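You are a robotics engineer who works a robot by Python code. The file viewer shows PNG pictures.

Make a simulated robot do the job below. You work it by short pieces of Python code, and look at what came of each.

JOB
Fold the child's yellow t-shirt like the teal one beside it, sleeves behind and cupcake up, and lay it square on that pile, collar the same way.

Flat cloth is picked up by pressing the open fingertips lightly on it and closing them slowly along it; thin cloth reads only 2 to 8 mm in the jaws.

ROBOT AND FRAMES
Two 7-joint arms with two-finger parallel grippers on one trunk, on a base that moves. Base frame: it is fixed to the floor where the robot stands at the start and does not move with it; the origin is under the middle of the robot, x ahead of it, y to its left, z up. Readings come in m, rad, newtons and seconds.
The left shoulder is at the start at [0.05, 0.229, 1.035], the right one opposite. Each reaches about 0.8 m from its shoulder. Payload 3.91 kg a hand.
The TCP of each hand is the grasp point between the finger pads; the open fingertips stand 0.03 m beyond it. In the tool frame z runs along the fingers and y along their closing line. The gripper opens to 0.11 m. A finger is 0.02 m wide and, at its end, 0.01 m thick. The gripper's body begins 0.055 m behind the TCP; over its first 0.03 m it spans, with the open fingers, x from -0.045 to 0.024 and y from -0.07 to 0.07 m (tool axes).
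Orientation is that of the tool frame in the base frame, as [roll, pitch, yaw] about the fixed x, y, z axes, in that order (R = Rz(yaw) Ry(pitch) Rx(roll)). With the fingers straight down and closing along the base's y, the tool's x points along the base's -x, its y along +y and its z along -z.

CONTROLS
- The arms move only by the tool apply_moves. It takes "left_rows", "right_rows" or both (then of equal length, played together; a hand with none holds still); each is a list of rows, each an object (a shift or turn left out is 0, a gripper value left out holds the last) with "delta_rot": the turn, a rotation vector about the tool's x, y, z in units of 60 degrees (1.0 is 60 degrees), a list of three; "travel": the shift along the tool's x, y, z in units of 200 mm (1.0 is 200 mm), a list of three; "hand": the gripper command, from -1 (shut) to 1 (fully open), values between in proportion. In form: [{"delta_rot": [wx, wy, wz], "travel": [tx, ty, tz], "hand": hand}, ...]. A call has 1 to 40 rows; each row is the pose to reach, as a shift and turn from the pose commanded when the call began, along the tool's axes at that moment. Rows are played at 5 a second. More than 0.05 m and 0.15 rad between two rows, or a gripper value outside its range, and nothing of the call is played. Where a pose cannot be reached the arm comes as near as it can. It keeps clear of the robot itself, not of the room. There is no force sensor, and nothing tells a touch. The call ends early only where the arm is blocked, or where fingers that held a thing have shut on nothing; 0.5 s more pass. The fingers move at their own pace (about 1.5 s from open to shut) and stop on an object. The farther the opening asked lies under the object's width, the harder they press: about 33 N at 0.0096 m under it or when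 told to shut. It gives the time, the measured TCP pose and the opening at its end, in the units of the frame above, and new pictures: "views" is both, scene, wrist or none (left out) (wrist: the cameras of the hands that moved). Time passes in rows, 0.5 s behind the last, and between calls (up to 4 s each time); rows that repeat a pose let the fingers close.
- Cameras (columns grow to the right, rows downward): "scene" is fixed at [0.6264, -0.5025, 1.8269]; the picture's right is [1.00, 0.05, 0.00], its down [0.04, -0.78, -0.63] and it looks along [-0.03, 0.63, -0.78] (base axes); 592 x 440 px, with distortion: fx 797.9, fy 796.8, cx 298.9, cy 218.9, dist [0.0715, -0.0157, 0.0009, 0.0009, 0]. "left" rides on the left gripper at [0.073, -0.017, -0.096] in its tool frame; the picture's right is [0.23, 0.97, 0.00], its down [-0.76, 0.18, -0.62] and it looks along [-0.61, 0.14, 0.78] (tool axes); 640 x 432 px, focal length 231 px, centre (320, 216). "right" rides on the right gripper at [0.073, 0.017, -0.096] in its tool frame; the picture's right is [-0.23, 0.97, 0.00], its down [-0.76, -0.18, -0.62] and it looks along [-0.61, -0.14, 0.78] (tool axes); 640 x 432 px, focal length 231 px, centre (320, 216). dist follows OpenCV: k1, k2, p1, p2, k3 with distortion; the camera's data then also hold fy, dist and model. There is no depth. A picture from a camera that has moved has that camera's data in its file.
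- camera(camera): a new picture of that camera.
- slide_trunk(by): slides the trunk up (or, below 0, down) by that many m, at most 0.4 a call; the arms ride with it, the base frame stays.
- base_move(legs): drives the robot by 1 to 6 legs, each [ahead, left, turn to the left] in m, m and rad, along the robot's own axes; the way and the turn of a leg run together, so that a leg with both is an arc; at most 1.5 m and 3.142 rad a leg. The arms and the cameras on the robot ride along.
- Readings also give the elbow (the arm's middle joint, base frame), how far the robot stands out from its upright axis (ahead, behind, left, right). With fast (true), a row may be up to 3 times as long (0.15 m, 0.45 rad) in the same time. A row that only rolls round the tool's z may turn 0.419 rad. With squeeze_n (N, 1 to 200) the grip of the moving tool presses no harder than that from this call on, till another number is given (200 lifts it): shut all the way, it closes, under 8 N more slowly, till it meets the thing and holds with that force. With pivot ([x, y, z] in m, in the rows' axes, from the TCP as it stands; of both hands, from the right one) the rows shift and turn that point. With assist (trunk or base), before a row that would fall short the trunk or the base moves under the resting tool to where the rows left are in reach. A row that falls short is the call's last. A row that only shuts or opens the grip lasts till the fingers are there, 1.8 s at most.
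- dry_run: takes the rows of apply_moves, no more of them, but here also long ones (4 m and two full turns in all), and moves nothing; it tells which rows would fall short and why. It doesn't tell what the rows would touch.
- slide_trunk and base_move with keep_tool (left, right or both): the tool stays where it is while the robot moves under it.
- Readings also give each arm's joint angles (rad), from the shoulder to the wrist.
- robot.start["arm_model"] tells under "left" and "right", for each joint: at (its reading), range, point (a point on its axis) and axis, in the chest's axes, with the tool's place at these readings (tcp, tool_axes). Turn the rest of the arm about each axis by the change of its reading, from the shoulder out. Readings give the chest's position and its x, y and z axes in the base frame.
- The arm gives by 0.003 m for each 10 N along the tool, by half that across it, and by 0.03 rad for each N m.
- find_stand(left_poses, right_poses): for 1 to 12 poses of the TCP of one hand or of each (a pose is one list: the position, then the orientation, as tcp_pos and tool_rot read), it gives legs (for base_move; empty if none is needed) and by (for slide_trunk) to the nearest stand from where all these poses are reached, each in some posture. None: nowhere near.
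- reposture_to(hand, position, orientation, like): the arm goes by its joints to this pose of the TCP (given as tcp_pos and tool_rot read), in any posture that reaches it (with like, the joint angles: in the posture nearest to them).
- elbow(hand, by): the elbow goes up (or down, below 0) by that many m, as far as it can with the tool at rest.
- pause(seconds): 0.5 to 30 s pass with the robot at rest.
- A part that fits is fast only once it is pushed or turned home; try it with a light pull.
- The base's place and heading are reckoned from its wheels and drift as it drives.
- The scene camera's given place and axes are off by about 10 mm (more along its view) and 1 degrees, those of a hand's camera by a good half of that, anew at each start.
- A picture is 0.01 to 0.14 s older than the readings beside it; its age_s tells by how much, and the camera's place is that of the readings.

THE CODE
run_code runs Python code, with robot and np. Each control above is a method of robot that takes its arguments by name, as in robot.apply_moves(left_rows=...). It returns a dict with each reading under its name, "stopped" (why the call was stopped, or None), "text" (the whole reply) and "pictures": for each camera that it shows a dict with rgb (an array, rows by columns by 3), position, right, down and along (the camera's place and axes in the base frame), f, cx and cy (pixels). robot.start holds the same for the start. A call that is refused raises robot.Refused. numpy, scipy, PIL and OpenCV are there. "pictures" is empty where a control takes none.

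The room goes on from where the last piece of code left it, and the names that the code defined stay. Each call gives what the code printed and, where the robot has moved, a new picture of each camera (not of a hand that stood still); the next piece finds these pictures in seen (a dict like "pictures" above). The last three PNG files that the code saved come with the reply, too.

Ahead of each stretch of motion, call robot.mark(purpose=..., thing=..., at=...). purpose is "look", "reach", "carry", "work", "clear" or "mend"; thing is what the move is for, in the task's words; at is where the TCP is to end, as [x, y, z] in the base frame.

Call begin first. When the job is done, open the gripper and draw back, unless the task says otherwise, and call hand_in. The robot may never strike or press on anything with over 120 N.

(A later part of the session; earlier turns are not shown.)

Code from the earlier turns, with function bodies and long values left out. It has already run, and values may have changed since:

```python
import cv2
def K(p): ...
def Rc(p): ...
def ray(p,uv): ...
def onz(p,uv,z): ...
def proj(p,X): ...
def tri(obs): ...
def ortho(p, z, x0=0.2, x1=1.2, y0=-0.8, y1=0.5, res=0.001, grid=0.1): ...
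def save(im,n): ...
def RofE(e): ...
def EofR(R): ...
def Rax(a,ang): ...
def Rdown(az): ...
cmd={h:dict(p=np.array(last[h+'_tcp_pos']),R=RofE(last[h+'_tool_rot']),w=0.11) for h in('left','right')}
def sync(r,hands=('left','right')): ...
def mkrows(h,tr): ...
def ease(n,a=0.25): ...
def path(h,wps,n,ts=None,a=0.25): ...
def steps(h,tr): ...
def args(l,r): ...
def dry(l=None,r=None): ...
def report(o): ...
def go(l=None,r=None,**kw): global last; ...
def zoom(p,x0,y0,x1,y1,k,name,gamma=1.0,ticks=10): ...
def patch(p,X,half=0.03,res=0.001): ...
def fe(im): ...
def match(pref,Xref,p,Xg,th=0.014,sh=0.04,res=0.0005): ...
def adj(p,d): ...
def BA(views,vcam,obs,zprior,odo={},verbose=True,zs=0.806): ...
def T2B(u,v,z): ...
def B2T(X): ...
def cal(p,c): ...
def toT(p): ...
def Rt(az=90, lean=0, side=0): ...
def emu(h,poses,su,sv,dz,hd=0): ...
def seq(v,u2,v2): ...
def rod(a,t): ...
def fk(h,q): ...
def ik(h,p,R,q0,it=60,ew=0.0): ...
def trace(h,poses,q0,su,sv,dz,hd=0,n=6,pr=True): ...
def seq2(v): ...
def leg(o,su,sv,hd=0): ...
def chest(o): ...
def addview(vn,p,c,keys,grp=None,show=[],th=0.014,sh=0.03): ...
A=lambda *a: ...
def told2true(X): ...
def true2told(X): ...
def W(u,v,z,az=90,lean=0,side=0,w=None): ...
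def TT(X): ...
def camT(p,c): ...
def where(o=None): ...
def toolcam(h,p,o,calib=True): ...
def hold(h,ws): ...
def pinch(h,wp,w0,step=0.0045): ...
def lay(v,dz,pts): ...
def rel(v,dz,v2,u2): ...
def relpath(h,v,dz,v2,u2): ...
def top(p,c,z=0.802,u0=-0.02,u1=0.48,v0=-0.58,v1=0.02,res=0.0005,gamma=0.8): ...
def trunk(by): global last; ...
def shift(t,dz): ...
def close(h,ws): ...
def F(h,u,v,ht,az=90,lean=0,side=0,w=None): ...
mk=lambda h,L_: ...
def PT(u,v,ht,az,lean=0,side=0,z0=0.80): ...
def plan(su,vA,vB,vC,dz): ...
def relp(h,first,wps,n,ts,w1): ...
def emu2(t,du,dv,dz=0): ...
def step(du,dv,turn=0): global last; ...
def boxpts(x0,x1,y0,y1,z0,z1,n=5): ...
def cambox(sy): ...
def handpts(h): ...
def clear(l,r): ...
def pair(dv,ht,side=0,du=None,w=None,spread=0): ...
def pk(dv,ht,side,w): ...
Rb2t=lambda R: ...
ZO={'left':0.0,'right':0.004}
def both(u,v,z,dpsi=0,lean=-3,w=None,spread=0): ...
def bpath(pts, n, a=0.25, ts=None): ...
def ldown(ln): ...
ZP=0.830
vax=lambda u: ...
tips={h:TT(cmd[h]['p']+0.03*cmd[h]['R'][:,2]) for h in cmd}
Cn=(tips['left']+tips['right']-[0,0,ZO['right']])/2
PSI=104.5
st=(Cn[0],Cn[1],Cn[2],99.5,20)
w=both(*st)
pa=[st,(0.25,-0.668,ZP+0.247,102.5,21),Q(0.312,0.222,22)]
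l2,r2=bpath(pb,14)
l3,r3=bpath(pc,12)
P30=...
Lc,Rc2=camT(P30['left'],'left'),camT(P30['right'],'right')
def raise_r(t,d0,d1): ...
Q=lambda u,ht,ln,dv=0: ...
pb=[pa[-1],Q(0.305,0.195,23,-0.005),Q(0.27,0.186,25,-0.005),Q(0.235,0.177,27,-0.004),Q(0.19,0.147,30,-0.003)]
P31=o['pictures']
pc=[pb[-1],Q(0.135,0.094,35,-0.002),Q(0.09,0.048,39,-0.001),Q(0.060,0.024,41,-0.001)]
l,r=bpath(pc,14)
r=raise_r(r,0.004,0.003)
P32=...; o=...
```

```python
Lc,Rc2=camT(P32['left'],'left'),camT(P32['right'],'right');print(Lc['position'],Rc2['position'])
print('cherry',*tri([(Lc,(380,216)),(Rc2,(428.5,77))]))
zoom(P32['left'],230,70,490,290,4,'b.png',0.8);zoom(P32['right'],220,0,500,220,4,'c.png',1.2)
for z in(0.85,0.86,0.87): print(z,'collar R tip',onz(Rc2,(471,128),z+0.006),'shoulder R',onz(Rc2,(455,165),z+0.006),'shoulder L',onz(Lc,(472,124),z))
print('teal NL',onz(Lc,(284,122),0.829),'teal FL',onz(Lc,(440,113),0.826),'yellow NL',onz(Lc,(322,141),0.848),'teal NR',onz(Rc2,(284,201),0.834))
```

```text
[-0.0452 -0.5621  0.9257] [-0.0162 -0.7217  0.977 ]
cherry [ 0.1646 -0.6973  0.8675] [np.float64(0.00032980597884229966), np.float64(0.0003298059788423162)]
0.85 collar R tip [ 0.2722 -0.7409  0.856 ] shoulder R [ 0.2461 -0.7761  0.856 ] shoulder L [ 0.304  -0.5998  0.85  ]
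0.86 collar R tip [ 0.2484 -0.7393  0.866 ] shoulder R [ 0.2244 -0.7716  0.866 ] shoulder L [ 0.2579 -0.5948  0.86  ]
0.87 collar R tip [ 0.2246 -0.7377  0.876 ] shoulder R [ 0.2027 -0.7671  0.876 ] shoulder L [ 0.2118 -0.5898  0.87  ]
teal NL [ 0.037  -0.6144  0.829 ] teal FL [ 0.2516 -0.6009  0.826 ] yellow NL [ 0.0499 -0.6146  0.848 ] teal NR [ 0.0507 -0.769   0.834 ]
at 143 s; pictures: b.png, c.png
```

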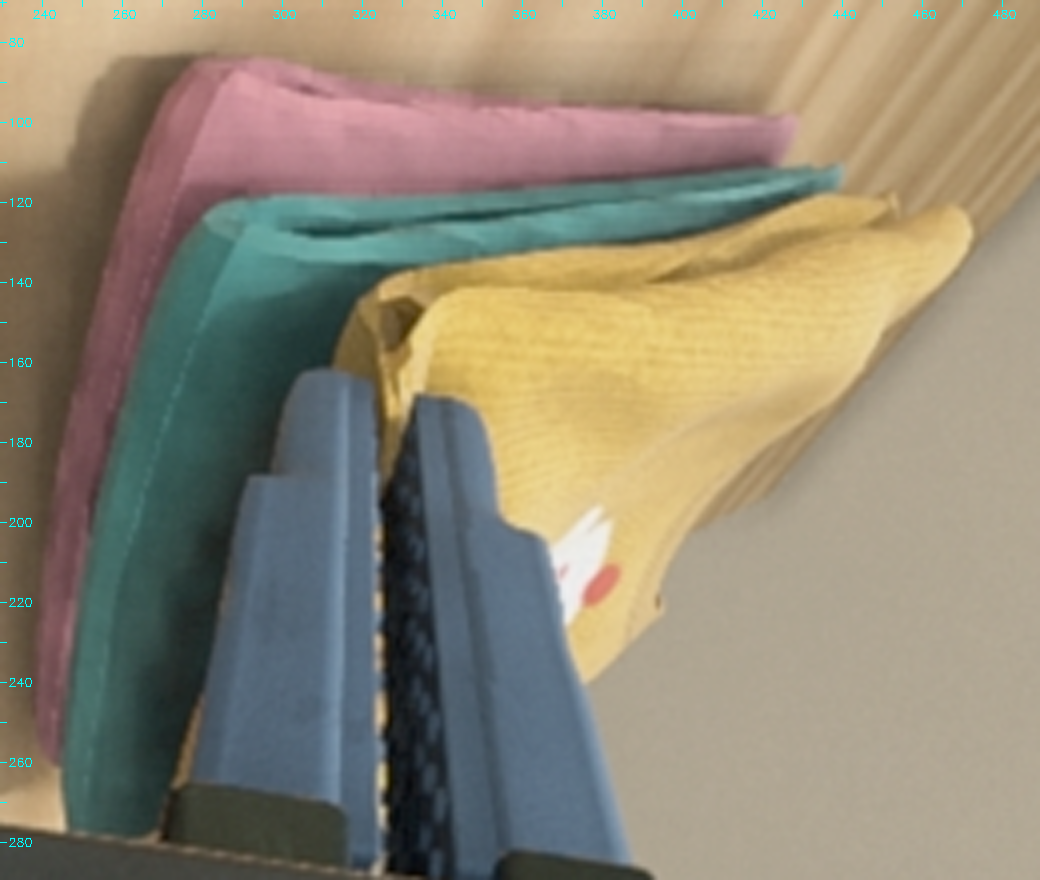

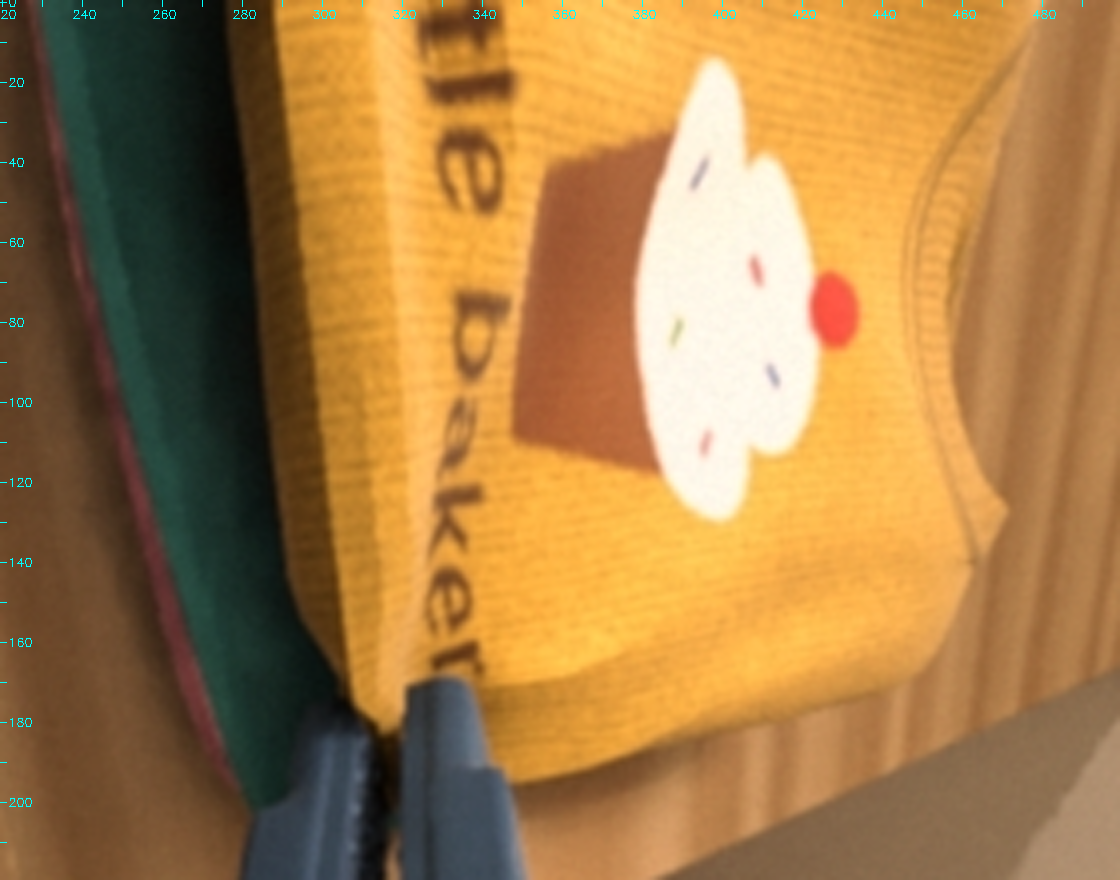

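```python
def B_(u,ht,ln,w=None,spread=0,dr=0.003):
    a,b=both(u,vax(u)-0.0005,ZP+ht,PSI,ln,w,spread);return a,(b[0]+[0,0,dr],b[1],b[2])
s1=[B_(0.058,0.0235,41),B_(0.054,0.0225,41),B_(0.051,0.0215,41),B_(0.049,0.021,41)]
s2=[B_(0.049,0.0215,41,0.014),B_(0.048,0.0225,41,0.02),B_(0.046,0.0235,41,0.022),B_(0.040,0.025,40),B_(0.031,0.028,39),B_(0.021,0.034,37),B_(0.012,0.045,35),B_(0.006,0.062,32,0.03),B_(0.005,0.085,29,0.042),B_(0.008,0.11,25,0.056,0.003),B_(0.014,0.135,21,0.07,0.007),B_(0.022,0.16,17,0.085,0.012),B_(0.032,0.182,13,0.10,0.018),B_(0.042,0.20,10,0.11,0.023),B_(0.05,0.212,8,0.11,0.026),B_(0.054,0.218,7,0.11,0.027)]
l=[x[0] for x in s1+s2];r=[x[1] for x in s1+s2];print(clear(l,r).min());o=dry(l,r)
if 'every row' in o['text']:
    o=go(l[:4],r[:4]);
    robot.mark(purpose="clear",thing="folded yellow t-shirt",at=l[-1][0].tolist())
    o=go(l[4:],r[4:],views='both');where();P33=o['pictures']
    save(top(P33['right'],'right',0.86,-0.03,0.33,-0.86,-0.52,0.0005),'a.png')
    save(top(P33['left'],'left',0.855,-0.03,0.33,-0.86,-0.52,0.0005),'b.png')
```

```text
0.035
left 20 (np.float64(0.0277), 0.07)
right 20 (np.float64(0.0282), 0.07)
every row is in reach
stopped None clock 143.8 chest [0.1616, -0.4336, 1.1628]
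left [ 0.5378 -0.3055  0.8774] err mm [-1.1999 -0.9497  1.3899] rot [0.0031 0.0076 0.0043] w 0.0041 q [1.58, 0.279, -2.128, 2.168, 0.518, -1.408, 0.712] elbow [0.427, -0.0561, 1.155]
right [ 0.5903 -0.4326  0.8789] err mm [-0.7484 -0.051   1.4667] rot [ 0.0017 -0.0046 -0.0023] w 0.0056 q [1.14, 0.867, -1.662, 2.262, -2.737, 1.098, -0.141] elbow [0.5139, -0.8089, 1.0711]
stopped None clock 148.2 chest [0.1615, -0.4339, 1.164]
left [ 0.5481 -0.2734  1.08  ] err mm [-0.294  -2.0213  1.5513] rot [ 0.0014  0.007  -0.0006] w 0.11 q [1.888, 0.569, -1.6, 1.946, 1.747, -1.408, -0.04] elbow [0.3642, 0.0112, 1.2488]
right [ 0.6181 -0.4502  1.084 ] err mm [-1.8447 -0.4076  0.9919] rot [-0.0005 -0.0057  0.0024] w 0.11 q [1.651, 0.75, -1.326, 1.881, -1.412, 1.621, -0.583] elbow [0.5489, -0.773, 1.1879]
left table [ 0.0364 -0.6015  1.08  ] cmd [ 0.0372 -0.5996  1.0784]
right table [ 0.0618 -0.7899  1.084 ] cmd [ 0.0637 -0.79    1.083 ]
at 148 s; pictures: scene, right, left, a.png, b.png
```

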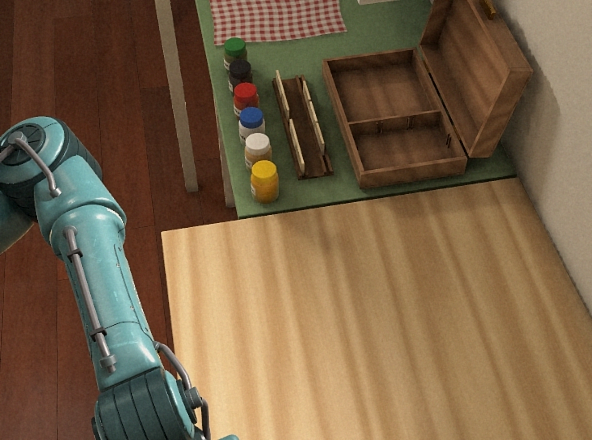

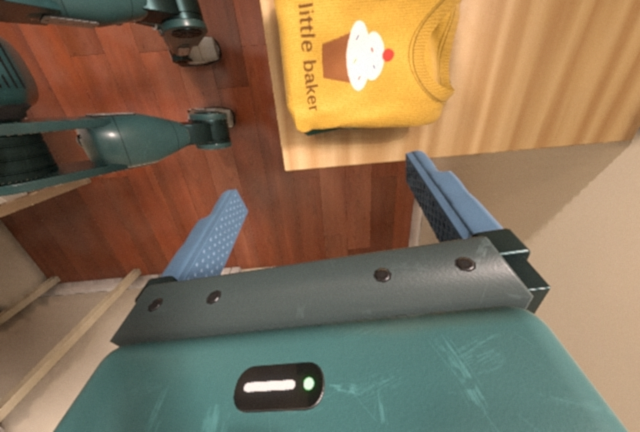

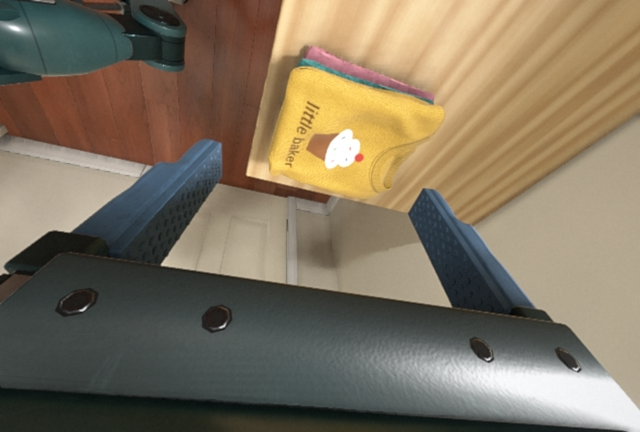

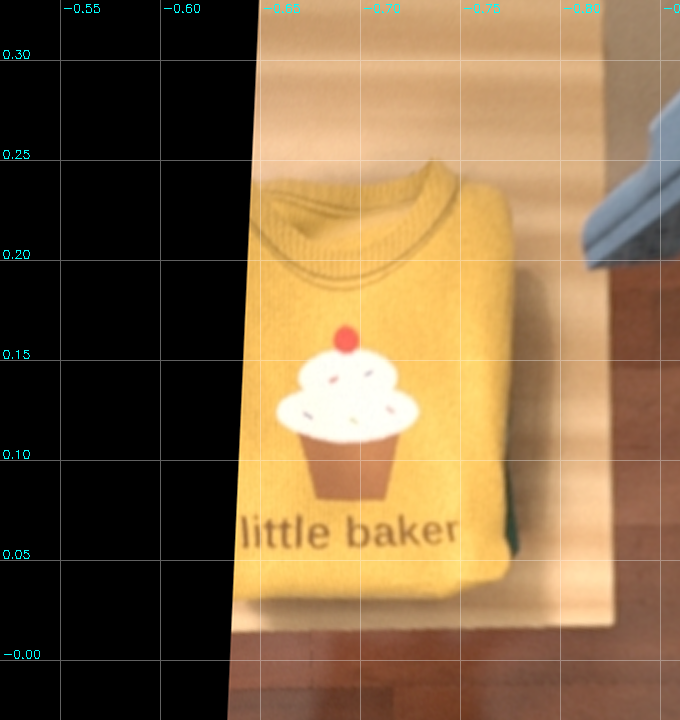

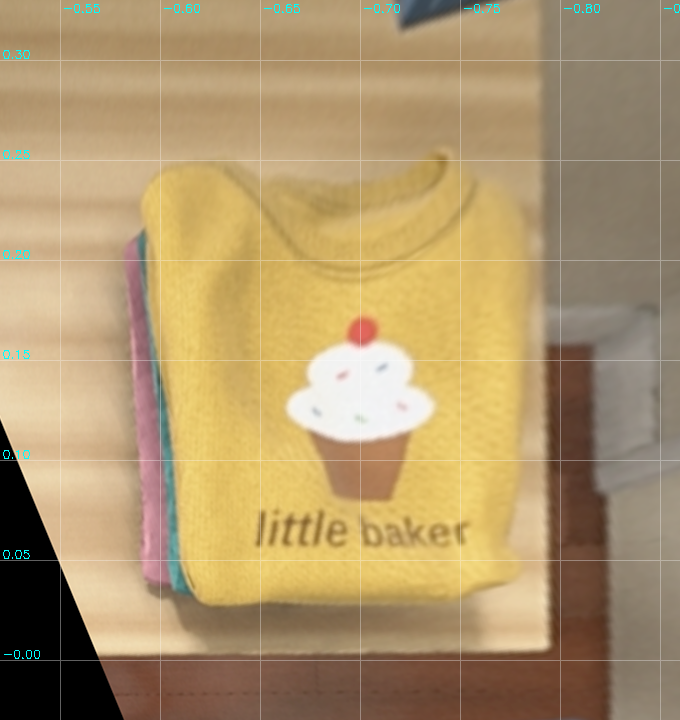

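```python
Lc,Rc2=camT(P33['left'],'left'),camT(P33['right'],'right')
print('cherry',*tri([(Lc,(359,157.5)),(Rc2,(388,55))]));print('collar R',*tri([(Lc,(389,187)),(Rc2,(453,92))]));print('NR',*tri([(Lc,(270,172)),(Rc2,(299,131))]))
zoom(P33['left'],240,30,470,220,5,'b.png',1.2);zoom(P33['right'],260,0,480,160,5,'c.png',1.4)
a=robot.start['pictures']['scene']['rgb'][0:225,190:540];b=P33['scene']['rgb'][0:225,190:540]
d=np.clip(np.abs(cv2.GaussianBlur(a,(0,0),1).astype(int)-cv2.GaussianBlur(b,(0,0),1))*5,0,255).astype(np.uint8)
save(np.hstack([a,b,d]),'a.png')
```

```text
cherry [ 0.1584 -0.6942  0.8668] [np.float64(0.00022541994374925112), np.float64(0.00022541994374920954)]
collar R [ 0.2513 -0.7385  0.8564] [np.float64(0.0008142524327798585), np.float64(0.0008142524327798645)]
NR [ 0.0423 -0.7744  0.8553] [np.float64(0.0017032552154054798), np.float64(0.001703255215405467)]
at 148 s; pictures: b.png, c.png, a.png
```

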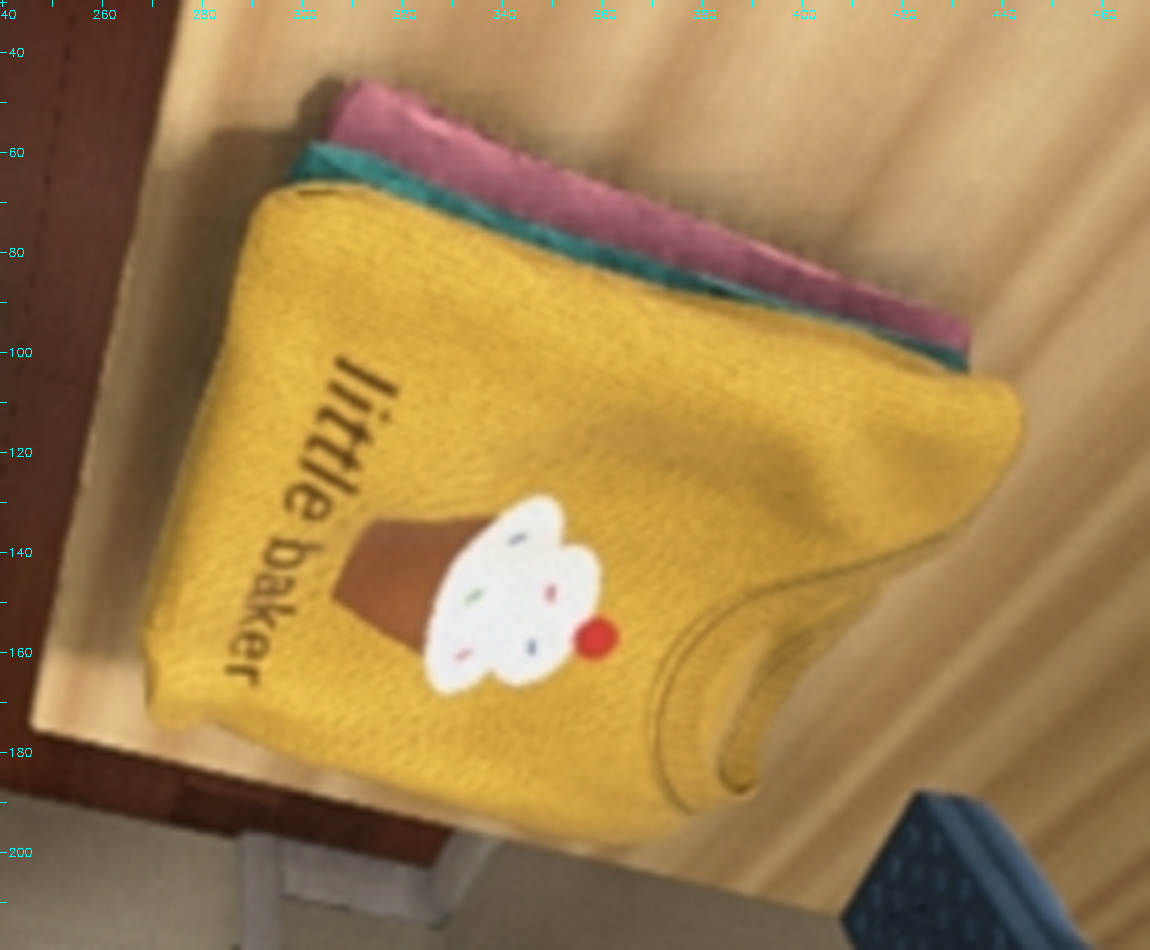

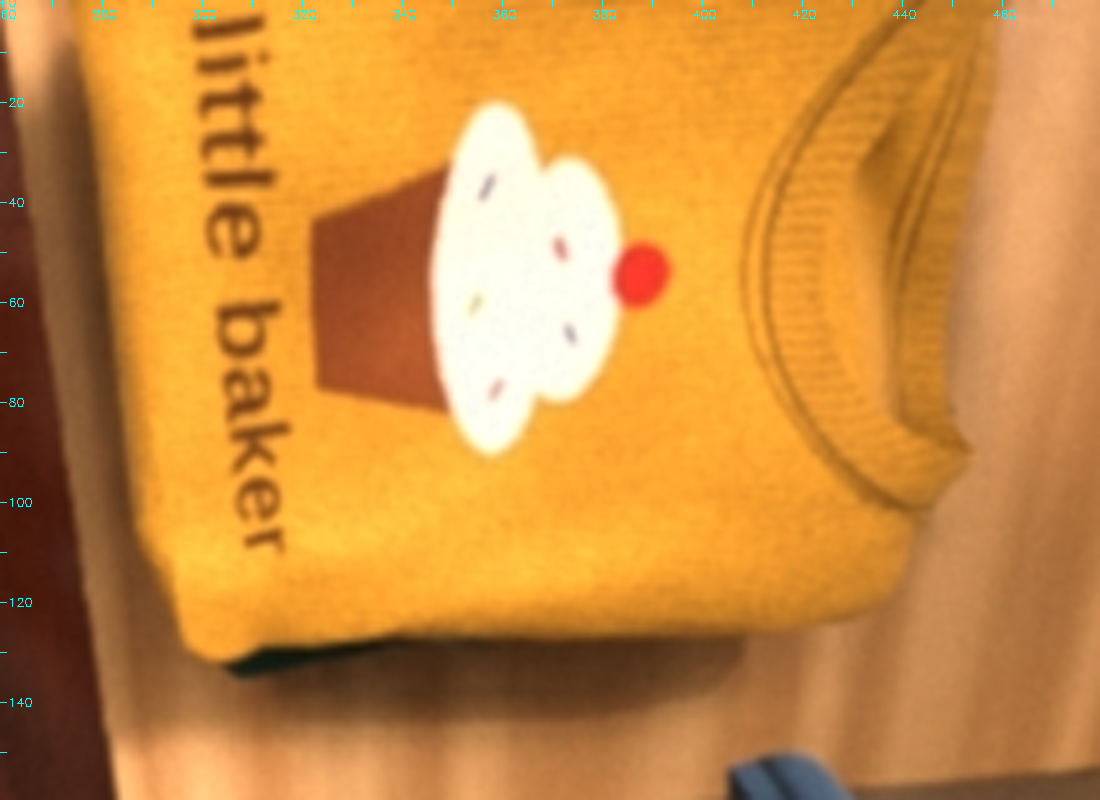

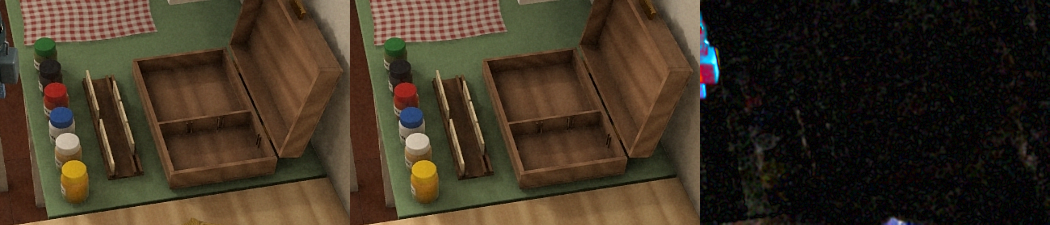

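Request:
hand_in()

```text
Handed in.
```

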